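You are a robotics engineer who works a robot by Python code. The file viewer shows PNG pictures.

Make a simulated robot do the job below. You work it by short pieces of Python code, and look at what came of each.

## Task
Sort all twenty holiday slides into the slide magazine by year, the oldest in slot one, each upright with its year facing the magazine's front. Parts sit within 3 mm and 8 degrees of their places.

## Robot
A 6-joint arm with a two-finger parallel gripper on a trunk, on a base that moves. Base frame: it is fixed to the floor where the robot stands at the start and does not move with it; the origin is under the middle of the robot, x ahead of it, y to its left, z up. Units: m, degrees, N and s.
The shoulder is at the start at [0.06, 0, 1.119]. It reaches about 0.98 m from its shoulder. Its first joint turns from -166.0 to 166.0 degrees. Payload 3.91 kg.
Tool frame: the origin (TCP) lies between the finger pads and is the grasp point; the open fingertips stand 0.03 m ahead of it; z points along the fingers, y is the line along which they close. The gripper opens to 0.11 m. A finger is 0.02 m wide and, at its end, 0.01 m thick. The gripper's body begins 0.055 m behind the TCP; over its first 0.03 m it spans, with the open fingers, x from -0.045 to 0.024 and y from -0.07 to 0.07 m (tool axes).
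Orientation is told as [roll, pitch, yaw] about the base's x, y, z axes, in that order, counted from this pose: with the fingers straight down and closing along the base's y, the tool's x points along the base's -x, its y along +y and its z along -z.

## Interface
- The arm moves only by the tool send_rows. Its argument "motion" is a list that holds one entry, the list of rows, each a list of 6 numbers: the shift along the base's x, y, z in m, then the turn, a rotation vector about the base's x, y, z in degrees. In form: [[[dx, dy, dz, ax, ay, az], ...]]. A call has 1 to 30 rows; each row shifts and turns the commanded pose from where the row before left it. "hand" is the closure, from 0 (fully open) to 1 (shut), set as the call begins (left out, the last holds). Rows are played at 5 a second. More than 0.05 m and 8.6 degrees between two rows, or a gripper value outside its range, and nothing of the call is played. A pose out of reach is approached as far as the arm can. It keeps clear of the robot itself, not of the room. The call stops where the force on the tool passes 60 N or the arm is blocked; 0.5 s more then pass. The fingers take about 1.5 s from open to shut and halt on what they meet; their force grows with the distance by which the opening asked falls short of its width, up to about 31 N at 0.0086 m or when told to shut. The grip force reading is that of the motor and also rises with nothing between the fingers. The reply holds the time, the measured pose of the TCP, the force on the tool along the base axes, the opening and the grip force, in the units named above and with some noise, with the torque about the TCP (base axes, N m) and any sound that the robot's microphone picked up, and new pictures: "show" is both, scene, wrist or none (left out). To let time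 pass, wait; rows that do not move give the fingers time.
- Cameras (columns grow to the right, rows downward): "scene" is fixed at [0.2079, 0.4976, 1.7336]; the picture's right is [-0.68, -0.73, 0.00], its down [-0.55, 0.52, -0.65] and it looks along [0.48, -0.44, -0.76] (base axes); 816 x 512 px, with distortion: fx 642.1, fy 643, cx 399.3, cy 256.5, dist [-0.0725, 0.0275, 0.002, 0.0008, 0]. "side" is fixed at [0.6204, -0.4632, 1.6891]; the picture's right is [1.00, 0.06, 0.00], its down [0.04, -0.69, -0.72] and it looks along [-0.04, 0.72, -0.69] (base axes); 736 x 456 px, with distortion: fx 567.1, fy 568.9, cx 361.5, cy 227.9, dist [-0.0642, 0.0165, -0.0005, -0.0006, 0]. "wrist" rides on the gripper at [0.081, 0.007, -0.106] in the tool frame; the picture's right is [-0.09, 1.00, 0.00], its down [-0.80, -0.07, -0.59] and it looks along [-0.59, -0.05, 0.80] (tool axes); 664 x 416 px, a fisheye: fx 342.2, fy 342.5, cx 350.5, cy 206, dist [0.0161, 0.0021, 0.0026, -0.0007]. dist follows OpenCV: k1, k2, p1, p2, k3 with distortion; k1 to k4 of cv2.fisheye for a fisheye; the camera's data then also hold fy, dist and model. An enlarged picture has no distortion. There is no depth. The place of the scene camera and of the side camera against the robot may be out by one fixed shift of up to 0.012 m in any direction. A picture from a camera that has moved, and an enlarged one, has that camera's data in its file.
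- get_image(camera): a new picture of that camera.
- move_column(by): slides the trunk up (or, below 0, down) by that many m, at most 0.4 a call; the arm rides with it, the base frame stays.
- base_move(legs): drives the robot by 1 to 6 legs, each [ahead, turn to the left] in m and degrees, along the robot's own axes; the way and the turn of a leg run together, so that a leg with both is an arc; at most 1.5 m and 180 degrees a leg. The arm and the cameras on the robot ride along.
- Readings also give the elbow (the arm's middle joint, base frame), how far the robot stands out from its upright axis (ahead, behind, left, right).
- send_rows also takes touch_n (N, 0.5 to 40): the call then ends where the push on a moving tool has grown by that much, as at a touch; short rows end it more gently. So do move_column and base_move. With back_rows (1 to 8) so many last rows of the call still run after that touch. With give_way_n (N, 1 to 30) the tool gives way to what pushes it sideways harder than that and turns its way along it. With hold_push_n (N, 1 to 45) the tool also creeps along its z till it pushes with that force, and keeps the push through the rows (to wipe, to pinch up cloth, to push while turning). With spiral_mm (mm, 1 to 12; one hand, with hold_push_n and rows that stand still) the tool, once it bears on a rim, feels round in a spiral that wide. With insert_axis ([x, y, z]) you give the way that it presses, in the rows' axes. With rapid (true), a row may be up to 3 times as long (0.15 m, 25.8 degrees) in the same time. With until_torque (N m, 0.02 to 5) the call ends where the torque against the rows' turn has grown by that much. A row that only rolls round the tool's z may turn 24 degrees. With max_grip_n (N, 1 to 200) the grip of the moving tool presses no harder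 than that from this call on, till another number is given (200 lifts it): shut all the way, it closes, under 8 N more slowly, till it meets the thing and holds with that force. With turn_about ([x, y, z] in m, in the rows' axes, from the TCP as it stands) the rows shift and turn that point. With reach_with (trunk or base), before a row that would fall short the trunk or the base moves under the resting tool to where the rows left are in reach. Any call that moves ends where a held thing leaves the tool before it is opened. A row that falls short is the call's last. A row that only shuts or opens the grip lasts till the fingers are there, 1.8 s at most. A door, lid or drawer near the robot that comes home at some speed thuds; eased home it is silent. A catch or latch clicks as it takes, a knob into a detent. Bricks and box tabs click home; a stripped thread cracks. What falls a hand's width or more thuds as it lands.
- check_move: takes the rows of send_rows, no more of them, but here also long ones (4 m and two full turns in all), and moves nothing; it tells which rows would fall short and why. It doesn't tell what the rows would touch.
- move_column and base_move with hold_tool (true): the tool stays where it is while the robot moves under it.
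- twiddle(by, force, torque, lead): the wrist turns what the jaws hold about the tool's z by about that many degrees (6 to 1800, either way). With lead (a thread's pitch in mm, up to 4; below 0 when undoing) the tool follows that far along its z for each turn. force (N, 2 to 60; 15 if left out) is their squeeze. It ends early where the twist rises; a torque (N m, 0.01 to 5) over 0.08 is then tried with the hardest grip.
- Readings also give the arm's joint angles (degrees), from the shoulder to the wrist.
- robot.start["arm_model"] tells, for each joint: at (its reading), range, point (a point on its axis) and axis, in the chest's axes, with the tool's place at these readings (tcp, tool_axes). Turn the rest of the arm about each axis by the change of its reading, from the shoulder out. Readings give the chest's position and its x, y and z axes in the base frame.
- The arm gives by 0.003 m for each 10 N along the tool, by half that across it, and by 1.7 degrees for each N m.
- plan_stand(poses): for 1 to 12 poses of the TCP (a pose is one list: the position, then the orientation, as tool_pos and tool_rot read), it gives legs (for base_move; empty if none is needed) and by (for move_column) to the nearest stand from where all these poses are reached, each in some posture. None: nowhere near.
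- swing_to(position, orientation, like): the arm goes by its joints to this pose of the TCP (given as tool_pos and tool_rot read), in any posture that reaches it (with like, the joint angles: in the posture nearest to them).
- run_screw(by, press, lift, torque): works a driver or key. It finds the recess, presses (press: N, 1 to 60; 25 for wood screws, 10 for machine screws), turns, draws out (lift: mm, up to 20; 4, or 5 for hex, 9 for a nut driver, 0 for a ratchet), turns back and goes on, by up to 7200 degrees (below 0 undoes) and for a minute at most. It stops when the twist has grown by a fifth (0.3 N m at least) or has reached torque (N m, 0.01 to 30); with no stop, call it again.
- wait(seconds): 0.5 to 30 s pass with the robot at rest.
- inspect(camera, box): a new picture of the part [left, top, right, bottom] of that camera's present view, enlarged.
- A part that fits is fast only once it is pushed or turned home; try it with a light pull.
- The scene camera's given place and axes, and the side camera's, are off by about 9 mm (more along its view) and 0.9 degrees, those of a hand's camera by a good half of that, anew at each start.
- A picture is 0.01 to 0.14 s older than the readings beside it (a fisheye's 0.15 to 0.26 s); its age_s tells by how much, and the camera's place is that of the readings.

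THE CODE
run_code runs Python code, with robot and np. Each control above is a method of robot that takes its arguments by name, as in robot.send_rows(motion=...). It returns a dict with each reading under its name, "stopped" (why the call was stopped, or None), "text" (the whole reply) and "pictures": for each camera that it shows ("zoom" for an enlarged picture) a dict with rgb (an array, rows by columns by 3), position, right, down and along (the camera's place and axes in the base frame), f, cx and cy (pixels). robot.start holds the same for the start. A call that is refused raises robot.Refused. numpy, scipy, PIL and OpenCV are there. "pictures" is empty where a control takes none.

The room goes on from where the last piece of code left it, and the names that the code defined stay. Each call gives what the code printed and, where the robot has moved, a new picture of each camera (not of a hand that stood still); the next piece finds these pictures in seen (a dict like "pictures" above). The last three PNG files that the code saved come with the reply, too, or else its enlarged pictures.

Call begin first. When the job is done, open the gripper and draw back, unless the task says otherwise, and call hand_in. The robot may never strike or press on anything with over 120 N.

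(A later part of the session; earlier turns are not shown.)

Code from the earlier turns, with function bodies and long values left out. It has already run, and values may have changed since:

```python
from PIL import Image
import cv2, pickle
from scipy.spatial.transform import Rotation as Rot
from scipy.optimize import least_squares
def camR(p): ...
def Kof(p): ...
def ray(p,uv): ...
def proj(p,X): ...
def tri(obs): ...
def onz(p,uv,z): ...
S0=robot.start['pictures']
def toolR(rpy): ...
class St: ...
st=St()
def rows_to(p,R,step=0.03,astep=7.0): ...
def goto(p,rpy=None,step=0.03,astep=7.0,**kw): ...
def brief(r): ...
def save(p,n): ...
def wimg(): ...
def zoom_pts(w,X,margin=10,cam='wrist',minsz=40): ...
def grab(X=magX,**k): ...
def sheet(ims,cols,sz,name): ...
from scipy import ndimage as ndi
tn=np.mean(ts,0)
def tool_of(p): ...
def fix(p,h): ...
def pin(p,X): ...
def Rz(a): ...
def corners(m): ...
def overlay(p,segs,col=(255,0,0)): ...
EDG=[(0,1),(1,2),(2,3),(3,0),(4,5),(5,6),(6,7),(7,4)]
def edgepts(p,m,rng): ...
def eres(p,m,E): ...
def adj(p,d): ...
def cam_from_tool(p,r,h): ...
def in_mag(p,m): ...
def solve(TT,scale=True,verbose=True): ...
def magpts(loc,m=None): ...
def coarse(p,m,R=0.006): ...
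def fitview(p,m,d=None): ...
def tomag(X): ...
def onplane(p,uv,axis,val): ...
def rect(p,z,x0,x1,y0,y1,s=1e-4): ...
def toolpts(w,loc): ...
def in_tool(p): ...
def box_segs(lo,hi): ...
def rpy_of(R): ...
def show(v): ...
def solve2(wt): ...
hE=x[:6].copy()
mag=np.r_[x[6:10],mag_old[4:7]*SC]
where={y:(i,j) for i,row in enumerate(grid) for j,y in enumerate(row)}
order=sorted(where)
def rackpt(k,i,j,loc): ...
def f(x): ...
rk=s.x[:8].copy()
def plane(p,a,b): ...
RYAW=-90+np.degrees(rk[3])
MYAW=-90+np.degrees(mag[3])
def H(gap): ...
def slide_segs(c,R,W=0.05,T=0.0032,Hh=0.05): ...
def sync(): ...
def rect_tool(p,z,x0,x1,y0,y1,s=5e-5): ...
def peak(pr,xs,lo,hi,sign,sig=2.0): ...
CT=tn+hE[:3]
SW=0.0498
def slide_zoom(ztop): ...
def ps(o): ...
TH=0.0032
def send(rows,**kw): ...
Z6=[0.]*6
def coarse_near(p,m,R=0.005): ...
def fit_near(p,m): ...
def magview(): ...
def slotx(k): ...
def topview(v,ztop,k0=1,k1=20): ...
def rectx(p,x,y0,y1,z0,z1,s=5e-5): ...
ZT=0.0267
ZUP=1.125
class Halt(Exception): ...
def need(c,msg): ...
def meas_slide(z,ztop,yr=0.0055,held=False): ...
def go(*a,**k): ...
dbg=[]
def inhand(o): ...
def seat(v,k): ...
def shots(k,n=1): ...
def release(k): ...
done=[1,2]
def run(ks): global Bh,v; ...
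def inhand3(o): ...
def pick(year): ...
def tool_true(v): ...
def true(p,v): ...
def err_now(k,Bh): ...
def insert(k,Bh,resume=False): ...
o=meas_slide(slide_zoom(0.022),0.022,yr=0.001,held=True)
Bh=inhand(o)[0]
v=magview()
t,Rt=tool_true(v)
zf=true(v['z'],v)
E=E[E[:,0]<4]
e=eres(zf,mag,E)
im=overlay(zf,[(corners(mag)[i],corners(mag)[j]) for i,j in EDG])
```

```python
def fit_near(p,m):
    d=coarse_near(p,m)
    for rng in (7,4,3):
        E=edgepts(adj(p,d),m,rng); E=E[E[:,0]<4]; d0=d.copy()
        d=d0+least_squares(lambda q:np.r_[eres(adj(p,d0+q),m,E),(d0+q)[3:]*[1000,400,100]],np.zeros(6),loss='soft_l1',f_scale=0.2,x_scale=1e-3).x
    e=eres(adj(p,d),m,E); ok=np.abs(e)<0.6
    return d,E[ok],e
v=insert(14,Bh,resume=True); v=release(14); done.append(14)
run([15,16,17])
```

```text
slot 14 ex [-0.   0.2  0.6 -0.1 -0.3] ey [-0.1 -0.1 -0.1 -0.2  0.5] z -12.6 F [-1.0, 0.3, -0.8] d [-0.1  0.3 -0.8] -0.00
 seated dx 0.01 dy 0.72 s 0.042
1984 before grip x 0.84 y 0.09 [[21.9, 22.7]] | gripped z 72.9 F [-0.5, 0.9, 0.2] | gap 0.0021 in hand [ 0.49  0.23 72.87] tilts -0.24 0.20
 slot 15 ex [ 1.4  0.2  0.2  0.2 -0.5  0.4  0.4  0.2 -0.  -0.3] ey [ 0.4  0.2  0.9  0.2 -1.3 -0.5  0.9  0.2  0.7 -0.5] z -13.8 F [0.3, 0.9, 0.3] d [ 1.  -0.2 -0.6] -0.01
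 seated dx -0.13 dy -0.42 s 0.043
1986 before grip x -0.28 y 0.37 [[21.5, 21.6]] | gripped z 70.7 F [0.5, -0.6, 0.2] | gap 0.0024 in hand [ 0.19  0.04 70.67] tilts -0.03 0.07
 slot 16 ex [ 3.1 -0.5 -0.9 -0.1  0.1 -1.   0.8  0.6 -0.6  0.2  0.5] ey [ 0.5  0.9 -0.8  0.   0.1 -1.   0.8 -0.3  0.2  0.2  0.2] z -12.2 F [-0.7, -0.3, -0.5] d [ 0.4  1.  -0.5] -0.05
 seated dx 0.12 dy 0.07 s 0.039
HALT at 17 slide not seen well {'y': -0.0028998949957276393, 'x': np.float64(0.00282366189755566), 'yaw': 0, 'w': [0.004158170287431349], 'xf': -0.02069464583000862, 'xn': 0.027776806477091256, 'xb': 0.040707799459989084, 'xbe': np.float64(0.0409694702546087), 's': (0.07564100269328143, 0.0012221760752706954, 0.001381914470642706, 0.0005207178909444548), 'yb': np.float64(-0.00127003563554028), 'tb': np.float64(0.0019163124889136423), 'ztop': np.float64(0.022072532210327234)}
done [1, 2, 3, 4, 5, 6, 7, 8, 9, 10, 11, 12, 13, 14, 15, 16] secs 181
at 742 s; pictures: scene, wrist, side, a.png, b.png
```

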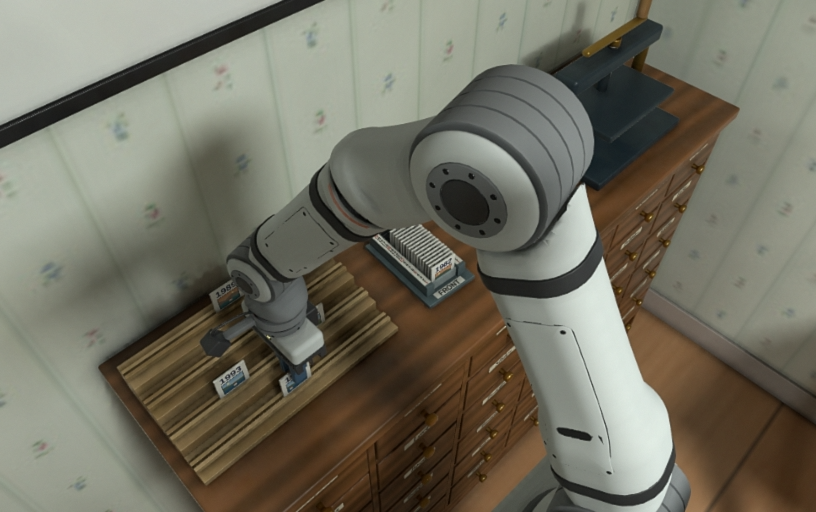

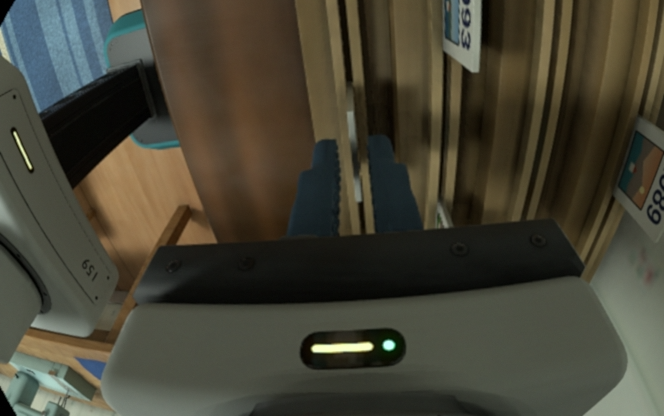

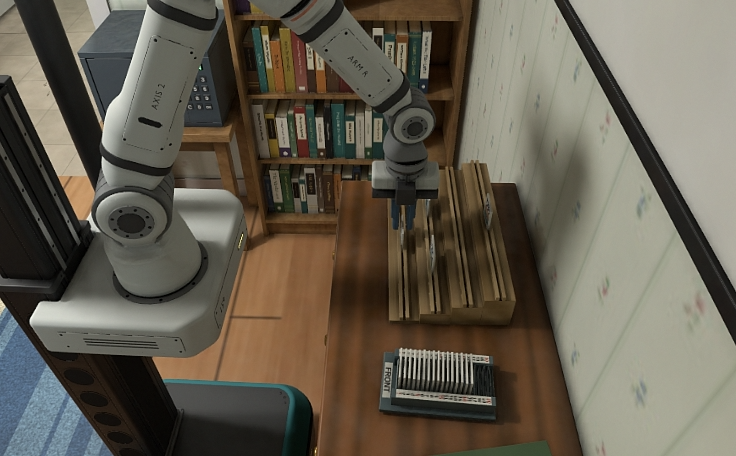

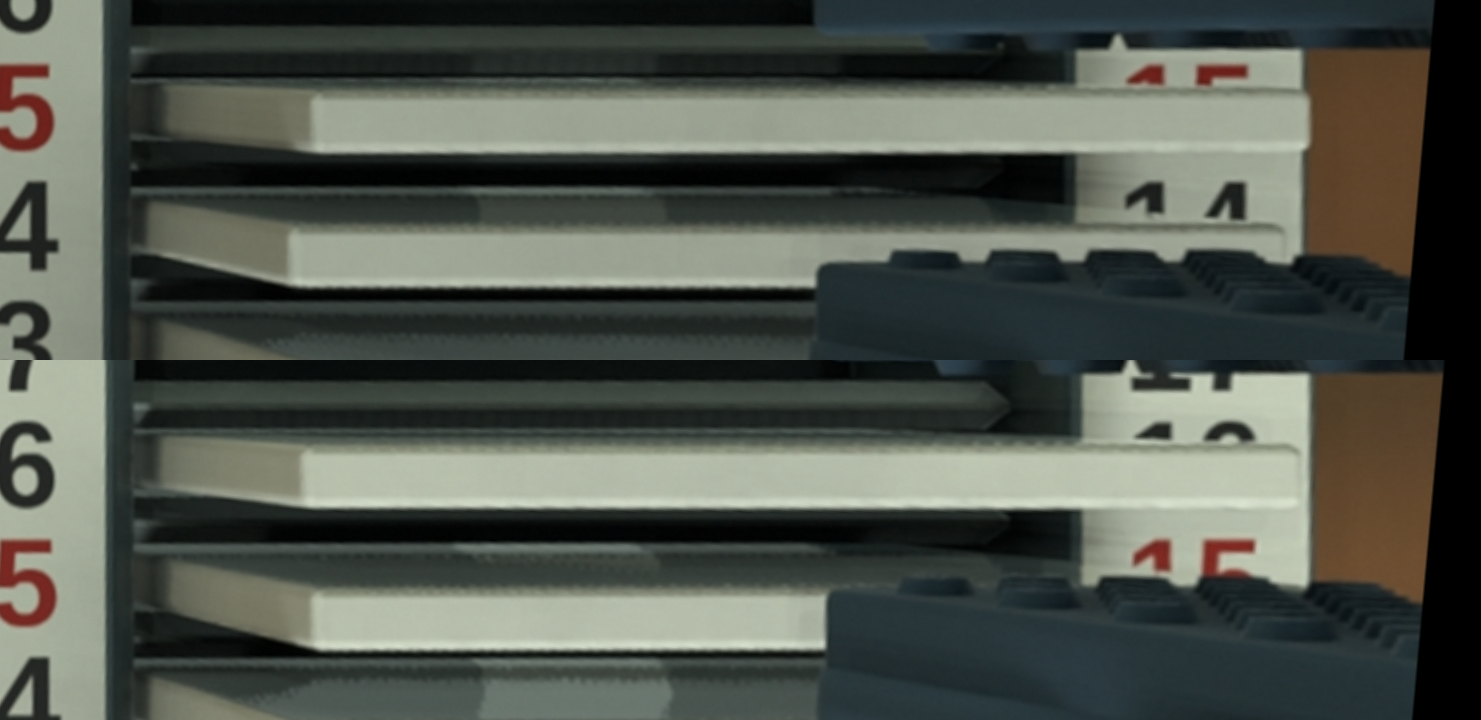

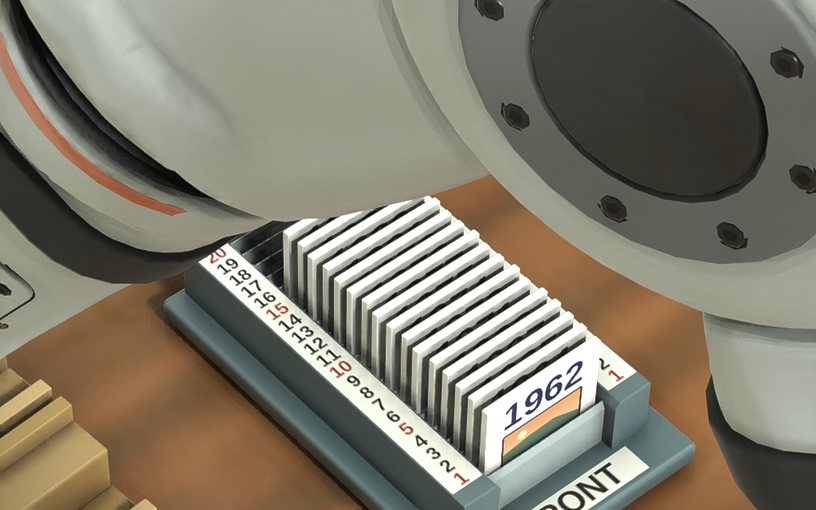

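```python
z=slide_zoom(0.022); o=meas_slide(z,0.022)
Image.fromarray(o['im']).save('a.png'); save(z,'b.png')
im,xs,ys=rect_tool(z,0.022,-0.034,0.048,-0.009,0.009)
print(im[::12,(xs>0.013)&(xs<0.021)].mean(1).round(0).astype(int).tolist())
```

```text
[[159, 139, 92], [159, 140, 93], [159, 140, 93], [159, 140, 93], [159, 140, 93], [152, 134, 89], [139, 122, 83], [136, 119, 81], [199, 180, 126], [157, 138, 91], [156, 137, 90], [152, 134, 88], [148, 130, 86], [146, 129, 86], [211, 220, 201], [186, 195, 176], [186, 194, 175], [185, 194, 175], [168, 175, 157], [107, 99, 72], [51, 40, 18], [62, 52, 30], [76, 67, 43], [85, 74, 48], [86, 75, 48], [87, 76, 49], [85, 74, 48], [85, 75, 48], [45, 40, 24], [35, 31, 19]]
at 742 s; pictures: a.png, b.png
```

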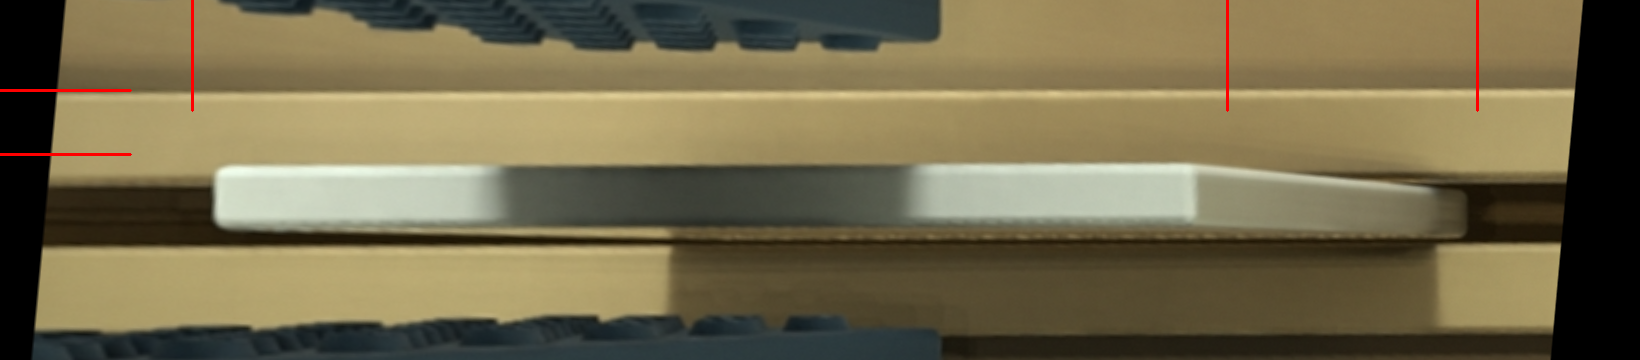

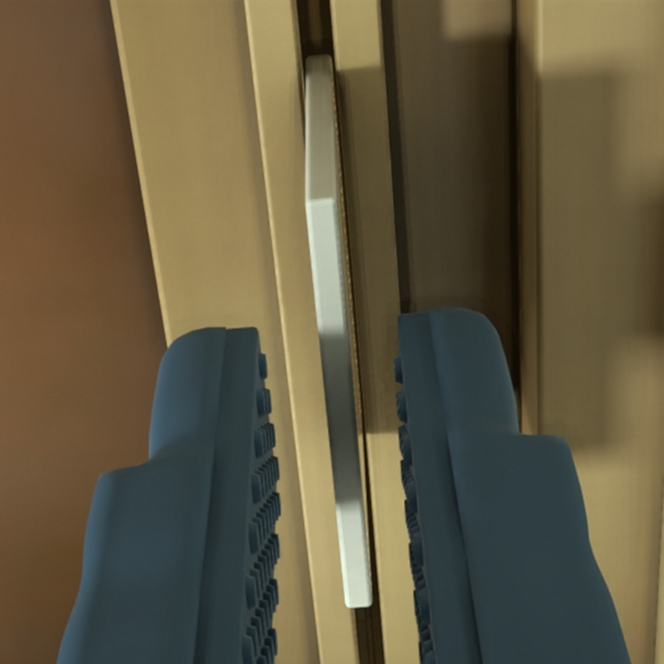

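```python
def meas_slide(z,ztop,yr=0.0055,held=False):
    im,xs,ys=rect_tool(z,ztop,-0.034,0.048,-0.009,0.009)
    g=np.log(im.min(2).astype(float)+15); k=(ztop-CT[2])/(ztop+SW-CT[2])
    c=np.clip(np.log((im[...,2]+15.)/(im[...,0]+15.)),-0.6,0)
    pr=(g+2*c)[:,(xs>0.015)&(xs<0.022)].mean(1)
    sm=ndi.uniform_filter1d(pr,int(TH/5e-5)); yc=ys[np.argmax(np.where(np.abs(ys)<yr,sm,-9))]
    pr=g[:,(xs>0.014)&(xs<0.021)].mean(1)
    y0,s0=peak(pr,ys,yc-0.0027,yc-0.0007,1); y1,_=peak(pr,ys,y0+0.0026,y0+0.0045,-1)
    yb=CT[1]+(y0+TH/2-CT[1])*k
    pr=g[(ys>yb-0.0006)&(ys<yb+0.0006)].mean(0); xbe=CT[0]+(SW/2-CT[0])*k
    xb,sb=peak(pr,xs,xbe-0.004,xbe+0.004,-1)
    xne=CT[0]+(xb-CT[0])/k+0.0003
    pr=g[(ys>y0+0.0008)&(ys<y0+0.0024)].mean(0)
    xn,sn=peak(pr,xs,xne-0.0015,xne+0.0015,-1); xn2,sn2=peak(pr,xs,xne-0.0015,xne+0.0015,1)
    if sn2>1.5*sn: xn,sn=xn2,-sn2
    pr=g[(ys>y0+0.0004)&(ys<y0+0.0013)].mean(0)
    xf,sf=peak(pr,xs,xne-SW-0.002,xne-SW+0.002,1)
    pr=g[:,(xs>xb-0.003)&(xs<xb-0.001)].mean(1); kk=(xb-0.002-CT[0])/(xn-CT[0])
    ybl=peak(pr,ys,yb-0.0022,yb-0.0003,1)[0]; ybr=peak(pr,ys,yb+0.0003,yb+0.0022,-1)[0]
    o=dict(y=y0+TH/2,x=xne-SW/2,yaw=0,w=[y1-y0],xf=xf,xn=xn,xb=xb,xbe=CT[0]+(xn-CT[0])*k,s=(s0,sf,sn,sb),yb=CT[1]+(ybl-CT[1])/kk+TH/2,tb=(ybr-ybl)/kk,ztop=ztop)
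    im=im.copy()
    for xx in (xf,xn,xb): cv2.line(im,(int((xx-xs[0])/5e-5),0),(int((xx-xs[0])/5e-5),110),(255,0,0),2)
    for yy in (y0,y0+TH): cv2.line(im,(0,int((yy-ys[0])/5e-5)),(130,int((yy-ys[0])/5e-5)),(255,0,0),2)
    o['im']=im
    return o
o=meas_slide(z,0.022); ps(o); print(inhand(o))
need(abs(o['y']-0.0008)<0.0004,'finder')
go(st.p+[0,0,0.015],step=0.004)
run([17,18])
```

```text
x 0.97 y 0.75 yaw 0.00 len 49.13 xb-xbe -0.18 yb 0.87 tb 3.24 w [3.79] s [0.114 0.116 0.047 0.124]
(array([0.0003, 0.0009, 0.0734]), np.float64(-0.02556318627170746), np.float64(0.13951540385953468))
1987 before grip x -0.73 y -0.56 [[21.0, 21.9]] | gripped z 71.9 F [-0.7, 0.1, 0.9] | gap 0.002 in hand [-1.16 -0.09 71.92] tilts -0.01 -0.16
 slot 17 ex [ 1.9  0.1  1.2 -0.1  0.6 -0.4  0.1  0.2  0.4 -0.2] ey [ 1.3 -0.1 -1.  -1.1  0.2  0.1  0.  -0.5  0.7  0.1] z -13.2 F [-0.6, -0.1, -0.1] d [ 1.   0.1 -0.8] 0.02
 seated dx -0.04 dy 0.15 s 0.042
1989 before grip x -0.29 y 0.69 [[21.4, 21.4]] | gripped z 71.5 F [0.8, 0.9, 0.6] | gap 0.0022 in hand [-0.27  0.17 74.91] tilts 0.28 0.01
 slot 18 ex [ 0.7  1.6  0.3 -0.1 -0.7  1.1  0.6 -1.3  0.6 -0.6  0.2  0.2] ey [ 1.6  0.  -0.  -0.4 -0.6 -0.1 -0.9 -0.3 -0.1 -0.1  0.3  0.8] z -17.0 F [0.4, -0.1, -0.4] d [ 1.1  0.2 -0.1] -0.02
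 seated dx 0.25 dy 0.08 s 0.039
done [1, 2, 3, 4, 5, 6, 7, 8, 9, 10, 11, 12, 13, 14, 15, 16, 17, 18] secs 175
at 820 s; pictures: scene, wrist, side, a.png, b.png
```

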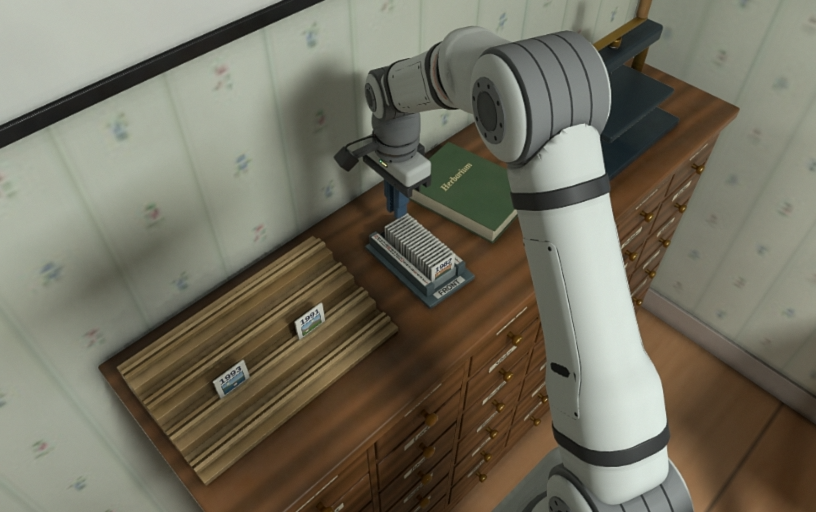

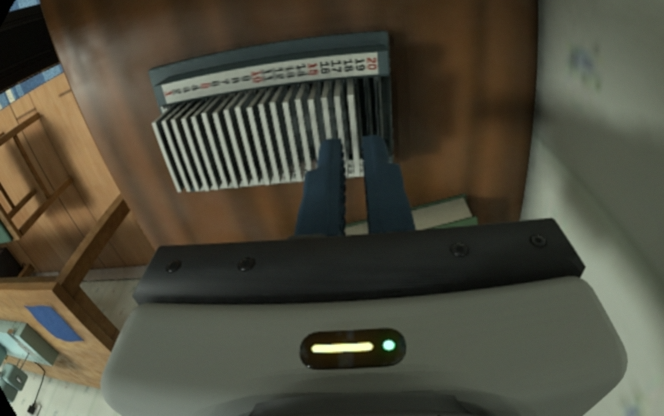

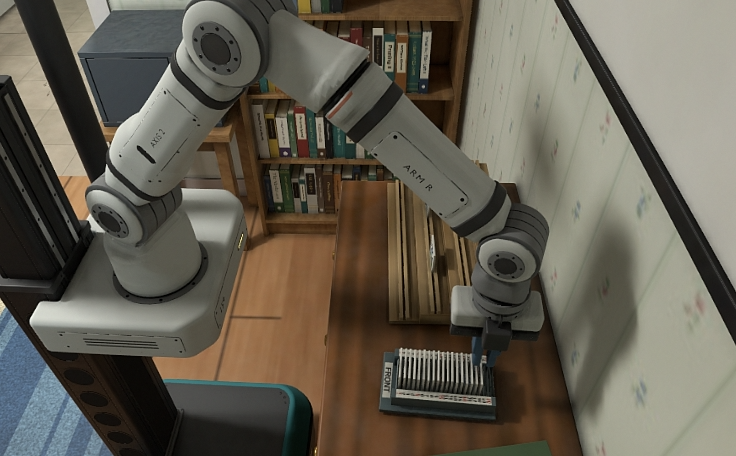

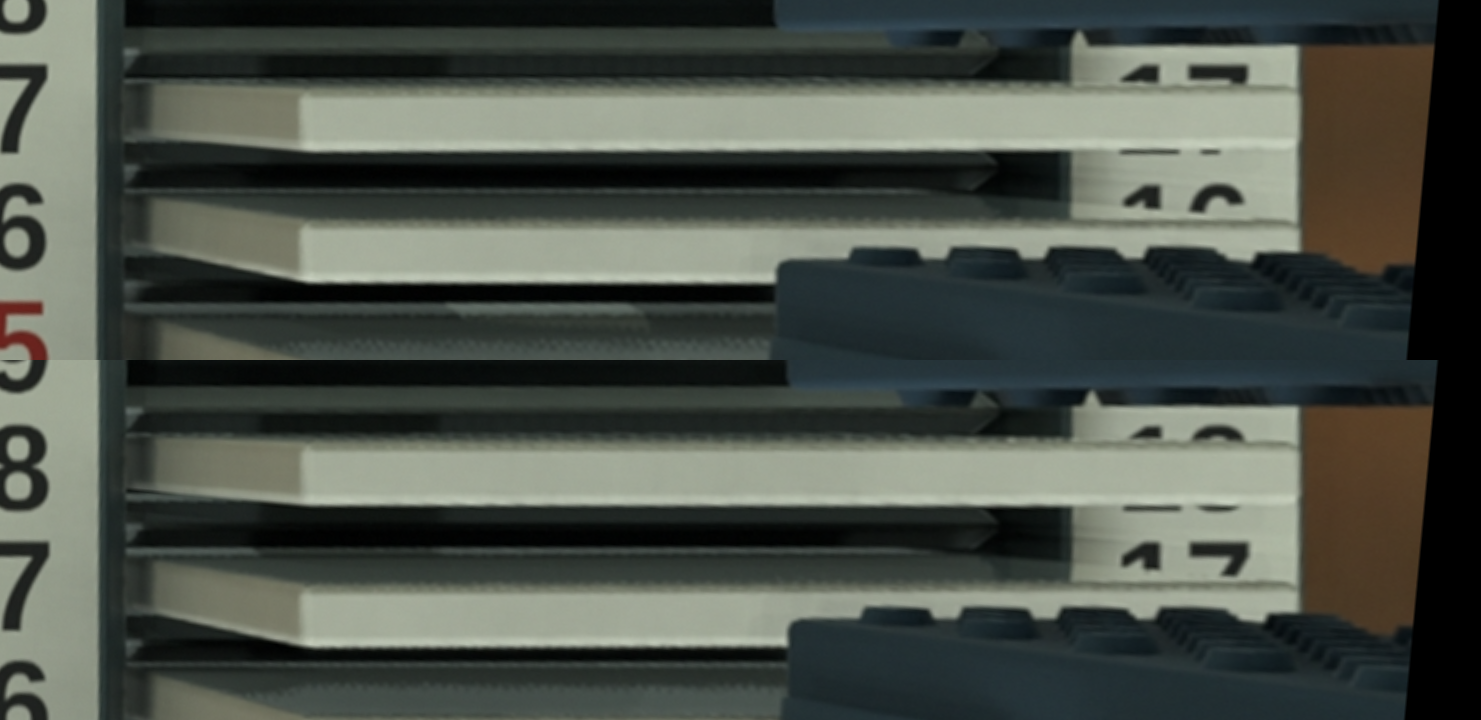

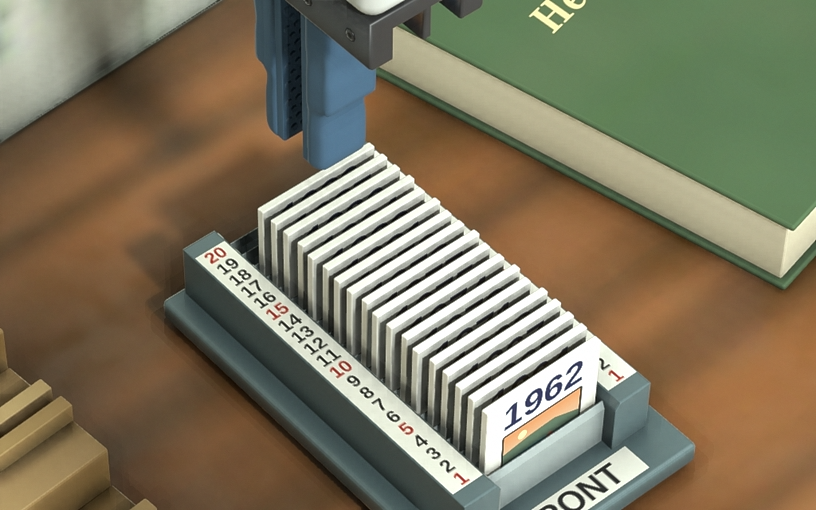

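```python
def pick(year):
    top=rackpt(rk,*where[year],[0,0,0])[0]+[0.001,0,0]
    go([st.p[0],st.p[1],max(st.p[2],1.09)])
    go([top[0],top[1],1.09],[0,0,RYAW],hand=H(0.014))
    go(top+[0,0,0.040],step=0.02); lg=[]
    for zt,zn in ((0.040,0.033),(0.033,0.0215),(0.022,None)):
        for it in range(6):
            r=robot.wait(seconds=0.6); ztm=(r['tool_pos'][2]+st.p[2])/2-top[2]
            o=meas_slide(slide_zoom(ztm),ztm)
            need(o['s'][0]>0.025 and o['s'][3]>0.04 and 0.0028<o['w'][0]<0.0046 and abs(o['x'])<0.005,'slide not seen well %s'%{a:b for a,b in o.items() if a!='im'})
            d=st.R@[o['x'],o['y'],0]
            b,t1,_=inhand(o); dz=b[2]-SW-0.0217; lg.append((round(ztm*1e3,1),round((b[2]-SW)*1e3,1)))
            if not(abs(t1)<0.5 and abs(dz)<0.003 and o['s'][1]>0.015): dz=0
            if zn is not None or (abs(o['y'])<0.0004 and abs(o['x'])<0.002 and abs(dz)<0.0011) or it==5: break
            go(st.p+d*0.7-[0,0,dz*0.7],step=0.002)
        if zn is not None: go([st.p[0]+d[0]*0.9,st.p[1]+d[1]*0.9,top[2]+zn],step=0.004,touch_n=4)
    print(year,'before grip x %.2f y %.2f'%(o['x']*1e3,o['y']*1e3),np.array(lg[2:]).tolist(),end=' | ')
    send([Z6]*3,hand=1.0,max_grip_n=20); r=robot.wait(seconds=0.8)
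    need(0.0012<r['finger_gap']<0.004,'gap %s'%r['finger_gap'])
    for dzz in (0,0.004,0.004,0.006):
        if dzz: go(st.p+[0,0,dzz],step=0.001); r=robot.wait(seconds=0.5)
        og=meas_slide(slide_zoom(0.022),0.022,yr=0.001,held=True); zz=inhand(og)[0][2]; print('z %.1f'%(zz*1e3),r['ft_force'],end=' | ')
        need(zz<0.0755,'slipping')
    go([st.p[0],st.p[1],ZUP],step=0.02)
    go([0.58,0.06,ZUP],[0,0,MYAW],step=0.02); r=robot.wait(seconds=0.6)
    o=meas_slide(slide_zoom(0.022),0.022,yr=0.001,held=True); dbg.append(o['im'])
    Bh,t1,t2=inhand(o); print('gap',r['finger_gap'],'in hand',(Bh*1000).round(2),'tilts %.2f %.2f'%(t1,t2))
    need(0.0012<r['finger_gap']<0.004 and abs(t1)<0.5 and abs(t2)<2 and abs(Bh[2]-0.072)<0.003 and o['s'][3]>0.04,'in-hand pose')
    return Bh
run([19,20])
```

```text
1991 before grip x -1.66 y 0.27 [[21.3, 20.8]] | z 70.2 [-0.5, 0.2, -0.5] | z 70.1 [0.6, -0.1, -0.8] | z 70.0 [0.8, -0.7, -0.6] | z 70.1 [0.3, 0.3, 0.6] | gap 0.002 in hand [-1.66 -0.01 70.1 ] tilts -0.24 0.04
 slot 19 ex [ 2.3  1.  -0.1  1.1 -0.   0.6 -0.2 -0.4 -0.5  0.1  0.4] ey [ 2.2  0.4  0.2 -1.4 -0.1 -0.2 -0.1  0.7 -0.2 -0.3 -0.2] z -11.7 F [-0.4, -0.5, 0.3] d [ 0.5 -0.2 -0.1] -0.01
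 seated dx 0.31 dy -0.18 s 0.039
1993 before grip x -0.16 y -0.34 [[20.9, 21.1]] | z 71.6 [0.1, 0.1, 0.9] | z 71.5 [0.2, -0.8, 0.2] | z 71.4 [0.0, -0.6, 0.2] | z 71.5 [0.3, -0.5, -0.3] | gap 0.0025 in hand [-0.38  0.05 71.49] tilts -0.20 0.04
 slot 20 ex [ 5.8  1.4 -1.1 -0.7 -1.2 -0.5 -0.   0.5  1.1 -0.1  0.2 -0.3 -0.1] ey [ 0.3 -0.1 -0.4 -0.4  0.8 -0.9  0.5  0.4  0.4  0.4  0.3 -0.5 -0.5] z -12.4 F [0.1, 0.6, -0.4] d [1.1 0.3 0.3] -0.07
 seated dx -0.02 dy -0.34 s 0.038
done [1, 2, 3, 4, 5, 6, 7, 8, 9, 10, 11, 12, 13, 14, 15, 16, 17, 18, 19, 20] secs 203
at 910 s; pictures: scene, wrist, side, a.png, b.png
```

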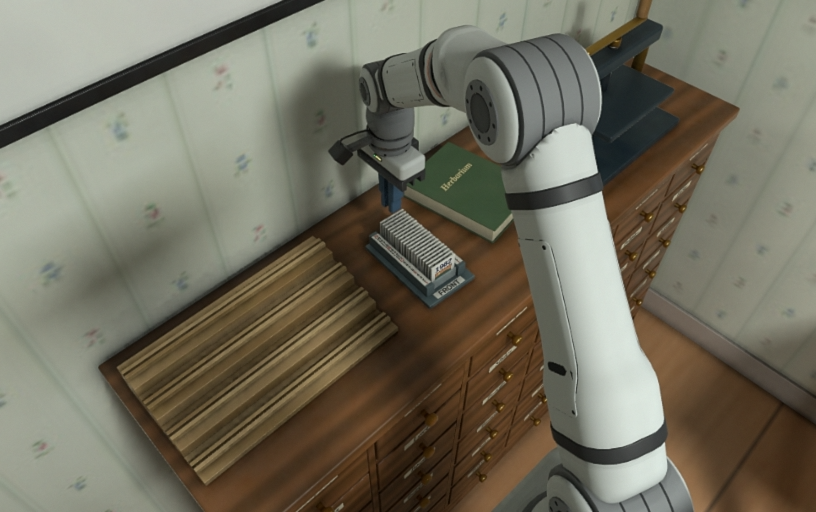

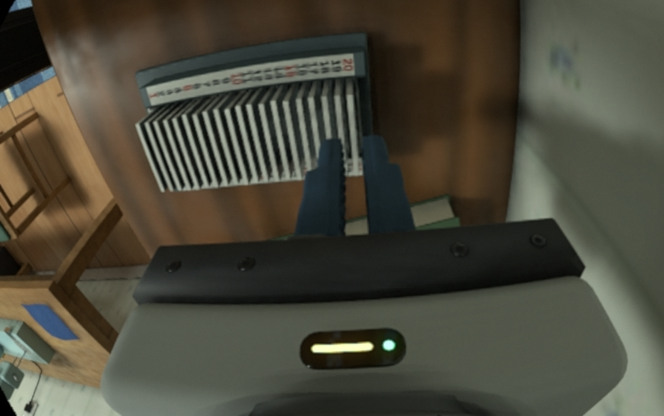

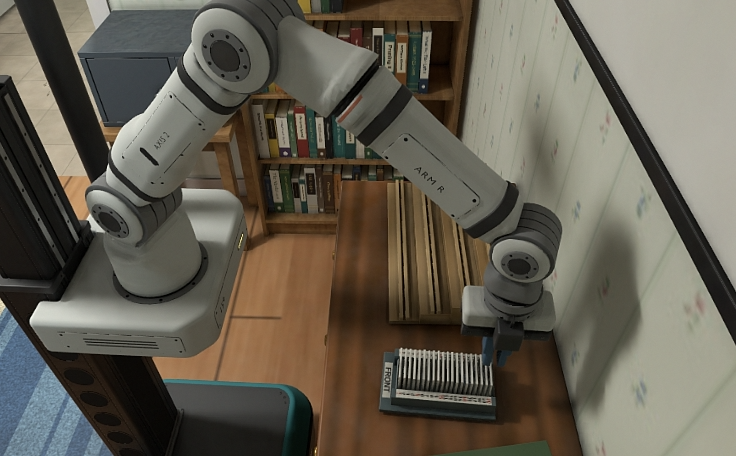

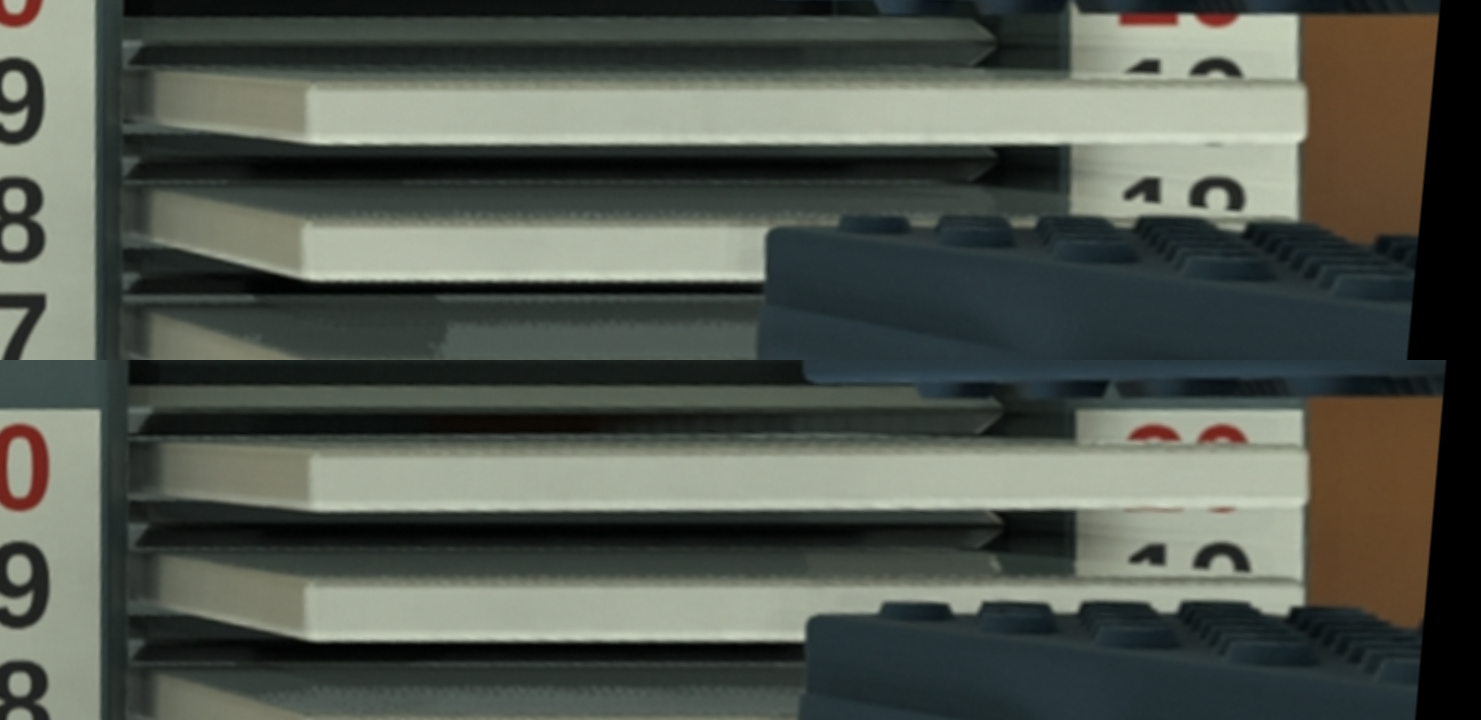

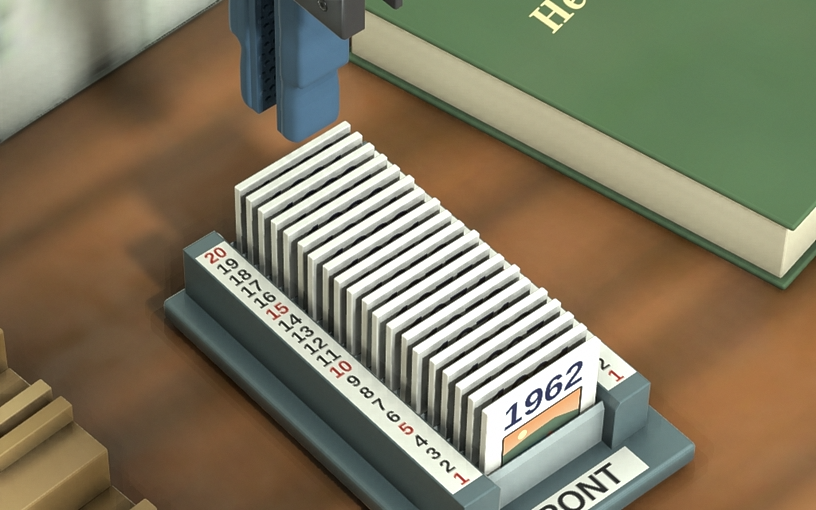

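```python
go([st.p[0],st.p[1],1.08]); go([0.70,-0.01,1.08]); go([0.70,-0.015,1.06],hand=0.0); robot.wait(seconds=1.5)
def survey():
    v=magview(); print(v['n'],v['ends'],v['e'],(v['d'][:3]*1000).round(1),np.degrees(v['d'][5]).round(2))
    z=topview(v,ZT,1,20); im=rect(z,ZT,-0.075,0.075,-0.034,0.04,1e-4)
    g=np.log(im.min(2).astype(float)+15)[::-1]; yy=np.arange(0.04,-0.034,-1e-4)[::-1]; xx=np.arange(-0.075,0.075,1e-4); c=tomag(z['position']); out=[]
    for k in range(1,21):
        pr=ndi.uniform_filter1d(g[(yy>-0.005)&(yy<0.018)].mean(0),32); m=np.abs(xx-slotx(k))<0.003; xc=xx[m][np.argmax(pr[m])]
        pr=g[:,np.abs(xx-xc)<0.0007].mean(1); yn,_=peak(pr,yy,0.019,0.027,-1); yf,sf=peak(pr,yy,-0.03,-0.021,1)
        out.append((xc-slotx(k),yn,yf))
    return np.array(out),c,im,z
A1,c1,im1,z1=survey()
go([0.70,0.06,1.10]); go([0.70,0.045,1.07],[0,-22,MYAW]); A2,c2,im2,z2=survey(); print(c1,c2)
# near top corner from two rays
for k in range(20):
    s1=(A1[k,1]-c1[1])/(ZT-c1[2]); s2=(A2[k,1]-c2[1])/(ZT-c2[2]); dz=(A2[k,1]-A1[k,1])/(s1-s2)
    print(k+1,order[k],'dx %.1f dy %.1f dz %.1f'%(A1[k,0]*1e3,(A1[k,1]+s1*dz-SW/2)*1e3,dz*1e3))
Image.fromarray(im1).save('a.png'); save(z2,'b.png')
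```

```text
64 8 0.06467921854251912 [-0.3 -1.1 -0.1] -0.03
63 8 0.06450499728432924 [ 0.3  0.4 -0.2] 0.11
[0.0065 0.0645 0.228 ] [0.0047 0.1631 0.198 ]
1 1962 dx -0.1 dy 1.0 dz 0.1
2 1964 dx 0.3 dy 1.2 dz 0.9
3 1965 dx 0.1 dy 1.3 dz 1.3
4 1967 dx 0.3 dy 0.9 dz 1.5
5 1968 dx -0.0 dy 1.0 dz 1.6
6 1971 dx 0.2 dy 2.4 dz 1.9
7 1972 dx 0.1 dy 2.2 dz 2.9
8 1974 dx 0.3 dy 2.7 dz 2.6
9 1975 dx 0.3 dy 0.6 dz -0.3
10 1977 dx 0.2 dy -0.5 dz -0.3
11 1978 dx 0.1 dy 0.4 dz -0.3
12 1979 dx -0.3 dy 0.6 dz -0.3
13 1981 dx -0.3 dy -0.2 dz 0.1
14 1983 dx -0.1 dy 0.6 dz -0.3
15 1984 dx -0.2 dy 2.9 dz 3.9
16 1986 dx 0.0 dy 2.7 dz 3.1
17 1987 dx -0.2 dy 1.9 dz 2.0
18 1989 dx 0.1 dy 1.9 dz 2.3
19 1991 dx 0.1 dy 1.3 dz 1.6
20 1993 dx -0.2 dy 0.9 dz 1.4
at 918 s; pictures: scene, wrist, side, a.png, b.png
```

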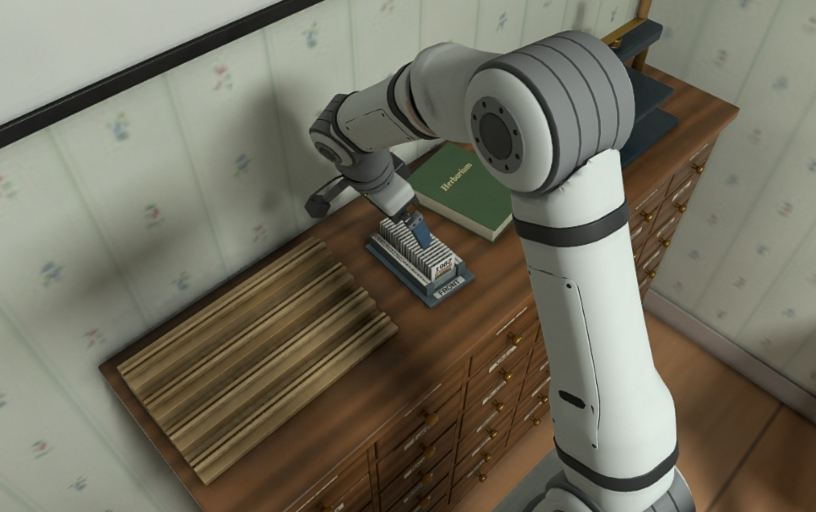

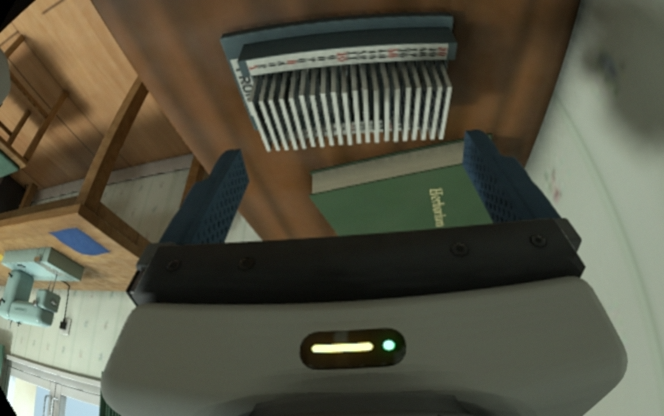

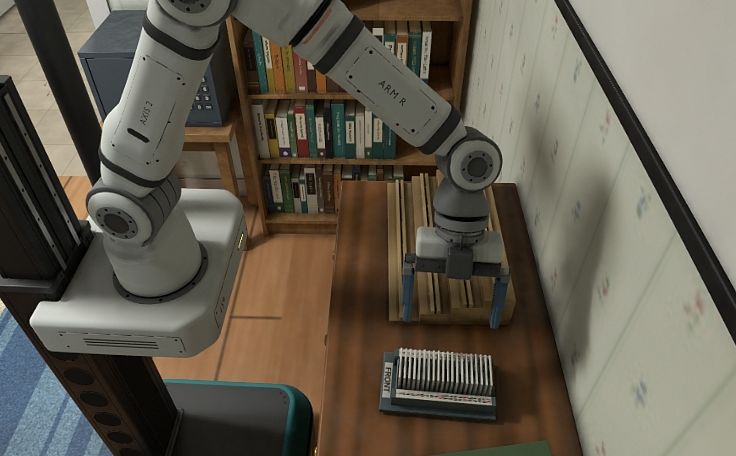

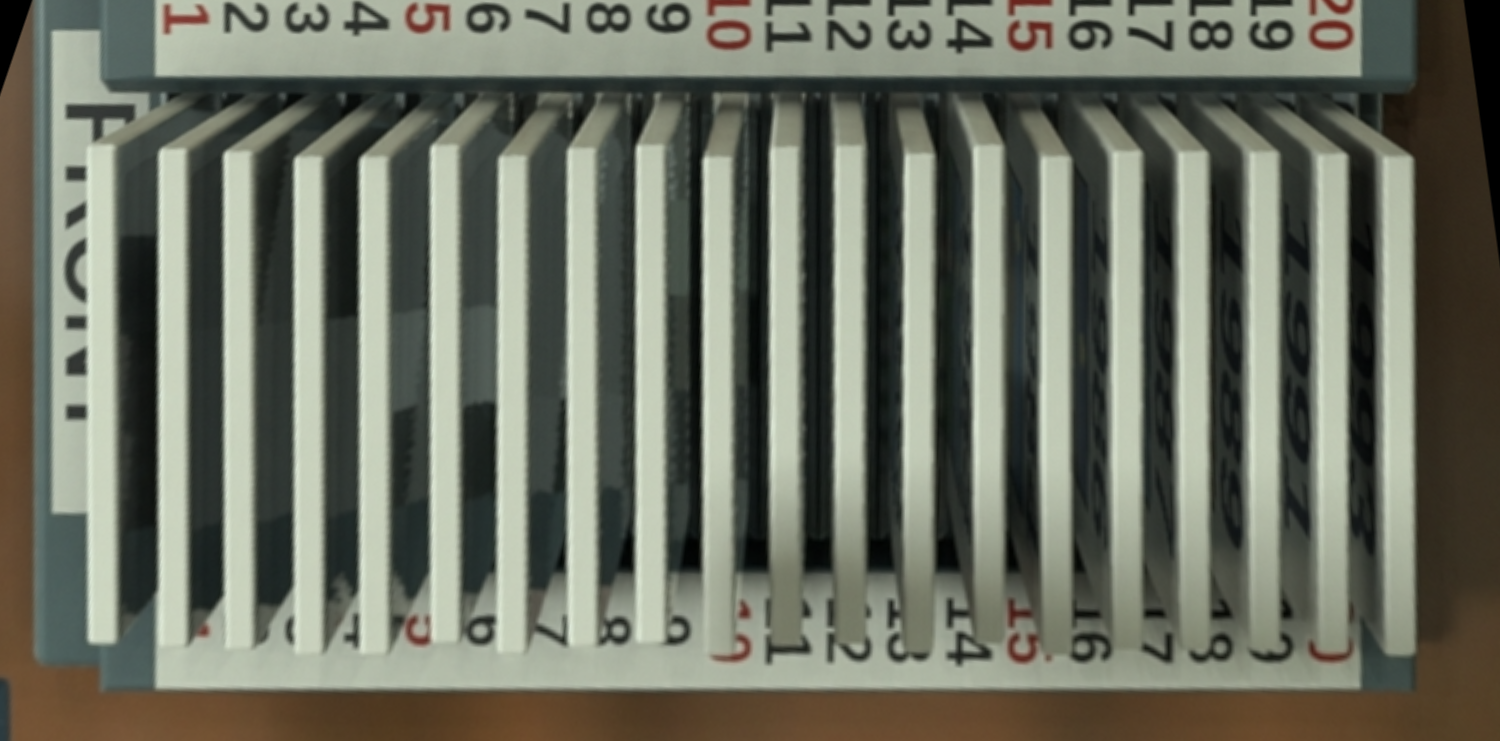

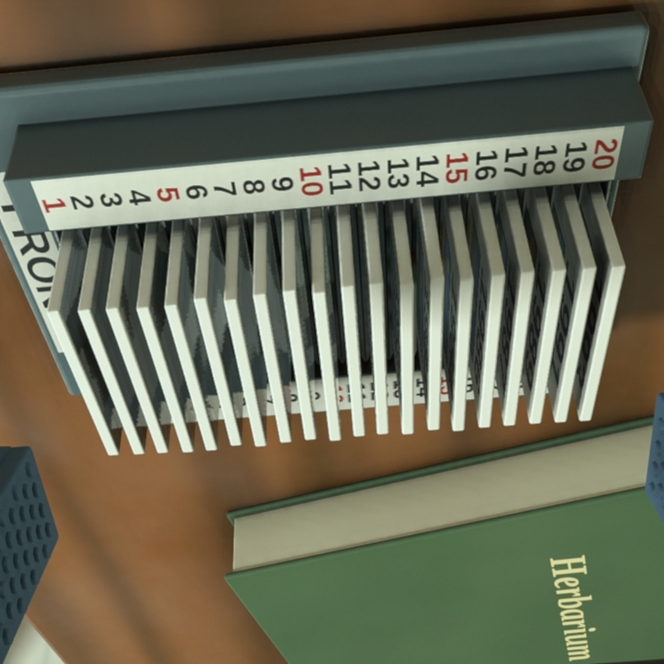

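```python
im=im2.copy(); g=np.log(im.min(2).astype(float)+15)[::-1]; yy=np.arange(0.04,-0.034,-1e-4)[::-1]; xx=np.arange(-0.075,0.075,1e-4)
for k in range(20):
    yn=A1[k,1]; yf=A2[k,2]-0.0002
    s1=(yn-c1[1])/(ZT-c1[2]); s2=(yf-c2[1])/(ZT-c2[2]); dz=(yf+SW-yn)/(s1-s2)
    print(k+1,order[k],'dx %.1f dy %.1f dz %.1f'%(A1[k,0]*1e3,(yn+s1*dz-SW/2)*1e3,dz*1e3))
Image.fromarray(im2).save('a.png')
go([0.66,0.04,1.16],[0,0,MYAW]); go([0.56,0.0,1.25],[0,0,0]); r=robot.wait(seconds=2); brief(r)
save(robot.inspect(camera='side', box=[370,335,505,425])['pictures']['zoom'],'b.png')
save(zoom_pts(S0['scene'],magpts([0,0,0.012]),cam='scene',minsz=105),'c.png')
```

```text
1 1962 dx -0.1 dy 1.1 dz 0.7
2 1964 dx 0.3 dy 1.3 dz 1.2
3 1965 dx 0.1 dy 1.3 dz 1.5
4 1967 dx 0.3 dy 1.0 dz 1.6
5 1968 dx -0.0 dy 1.1 dz 1.7
6 1971 dx 0.2 dy 2.4 dz 1.9
7 1972 dx 0.1 dy 2.1 dz 2.6
8 1974 dx 0.3 dy 2.7 dz 2.4
9 1975 dx 0.3 dy 0.8 dz 0.4
10 1977 dx 0.2 dy -0.4 dz 0.4
11 1978 dx 0.1 dy 0.6 dz 0.4
12 1979 dx -0.3 dy 0.7 dz 0.4
13 1981 dx -0.3 dy -0.1 dz 0.4
14 1983 dx -0.1 dy 0.8 dz 0.4
15 1984 dx -0.2 dy 2.7 dz 3.3
16 1986 dx 0.0 dy 2.6 dz 2.7
17 1987 dx -0.2 dy 1.9 dz 2.1
18 1989 dx 0.1 dy 1.9 dz 2.0
19 1991 dx 0.1 dy 1.3 dz 1.8
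20 1993 dx -0.2 dy 0.9 dz 1.7
pos [0.5653, -0.0011, 1.2483] rot [0.0, 0.0, 0.4] F [-0.2, 0.1, 0.5] gap 0.1098 grip 0.0 cmd [0.56 0.   1.25] trunk [-0.544, 0.066]
at 925 s; pictures: scene, wrist, side, a.png, b.png, c.png
```

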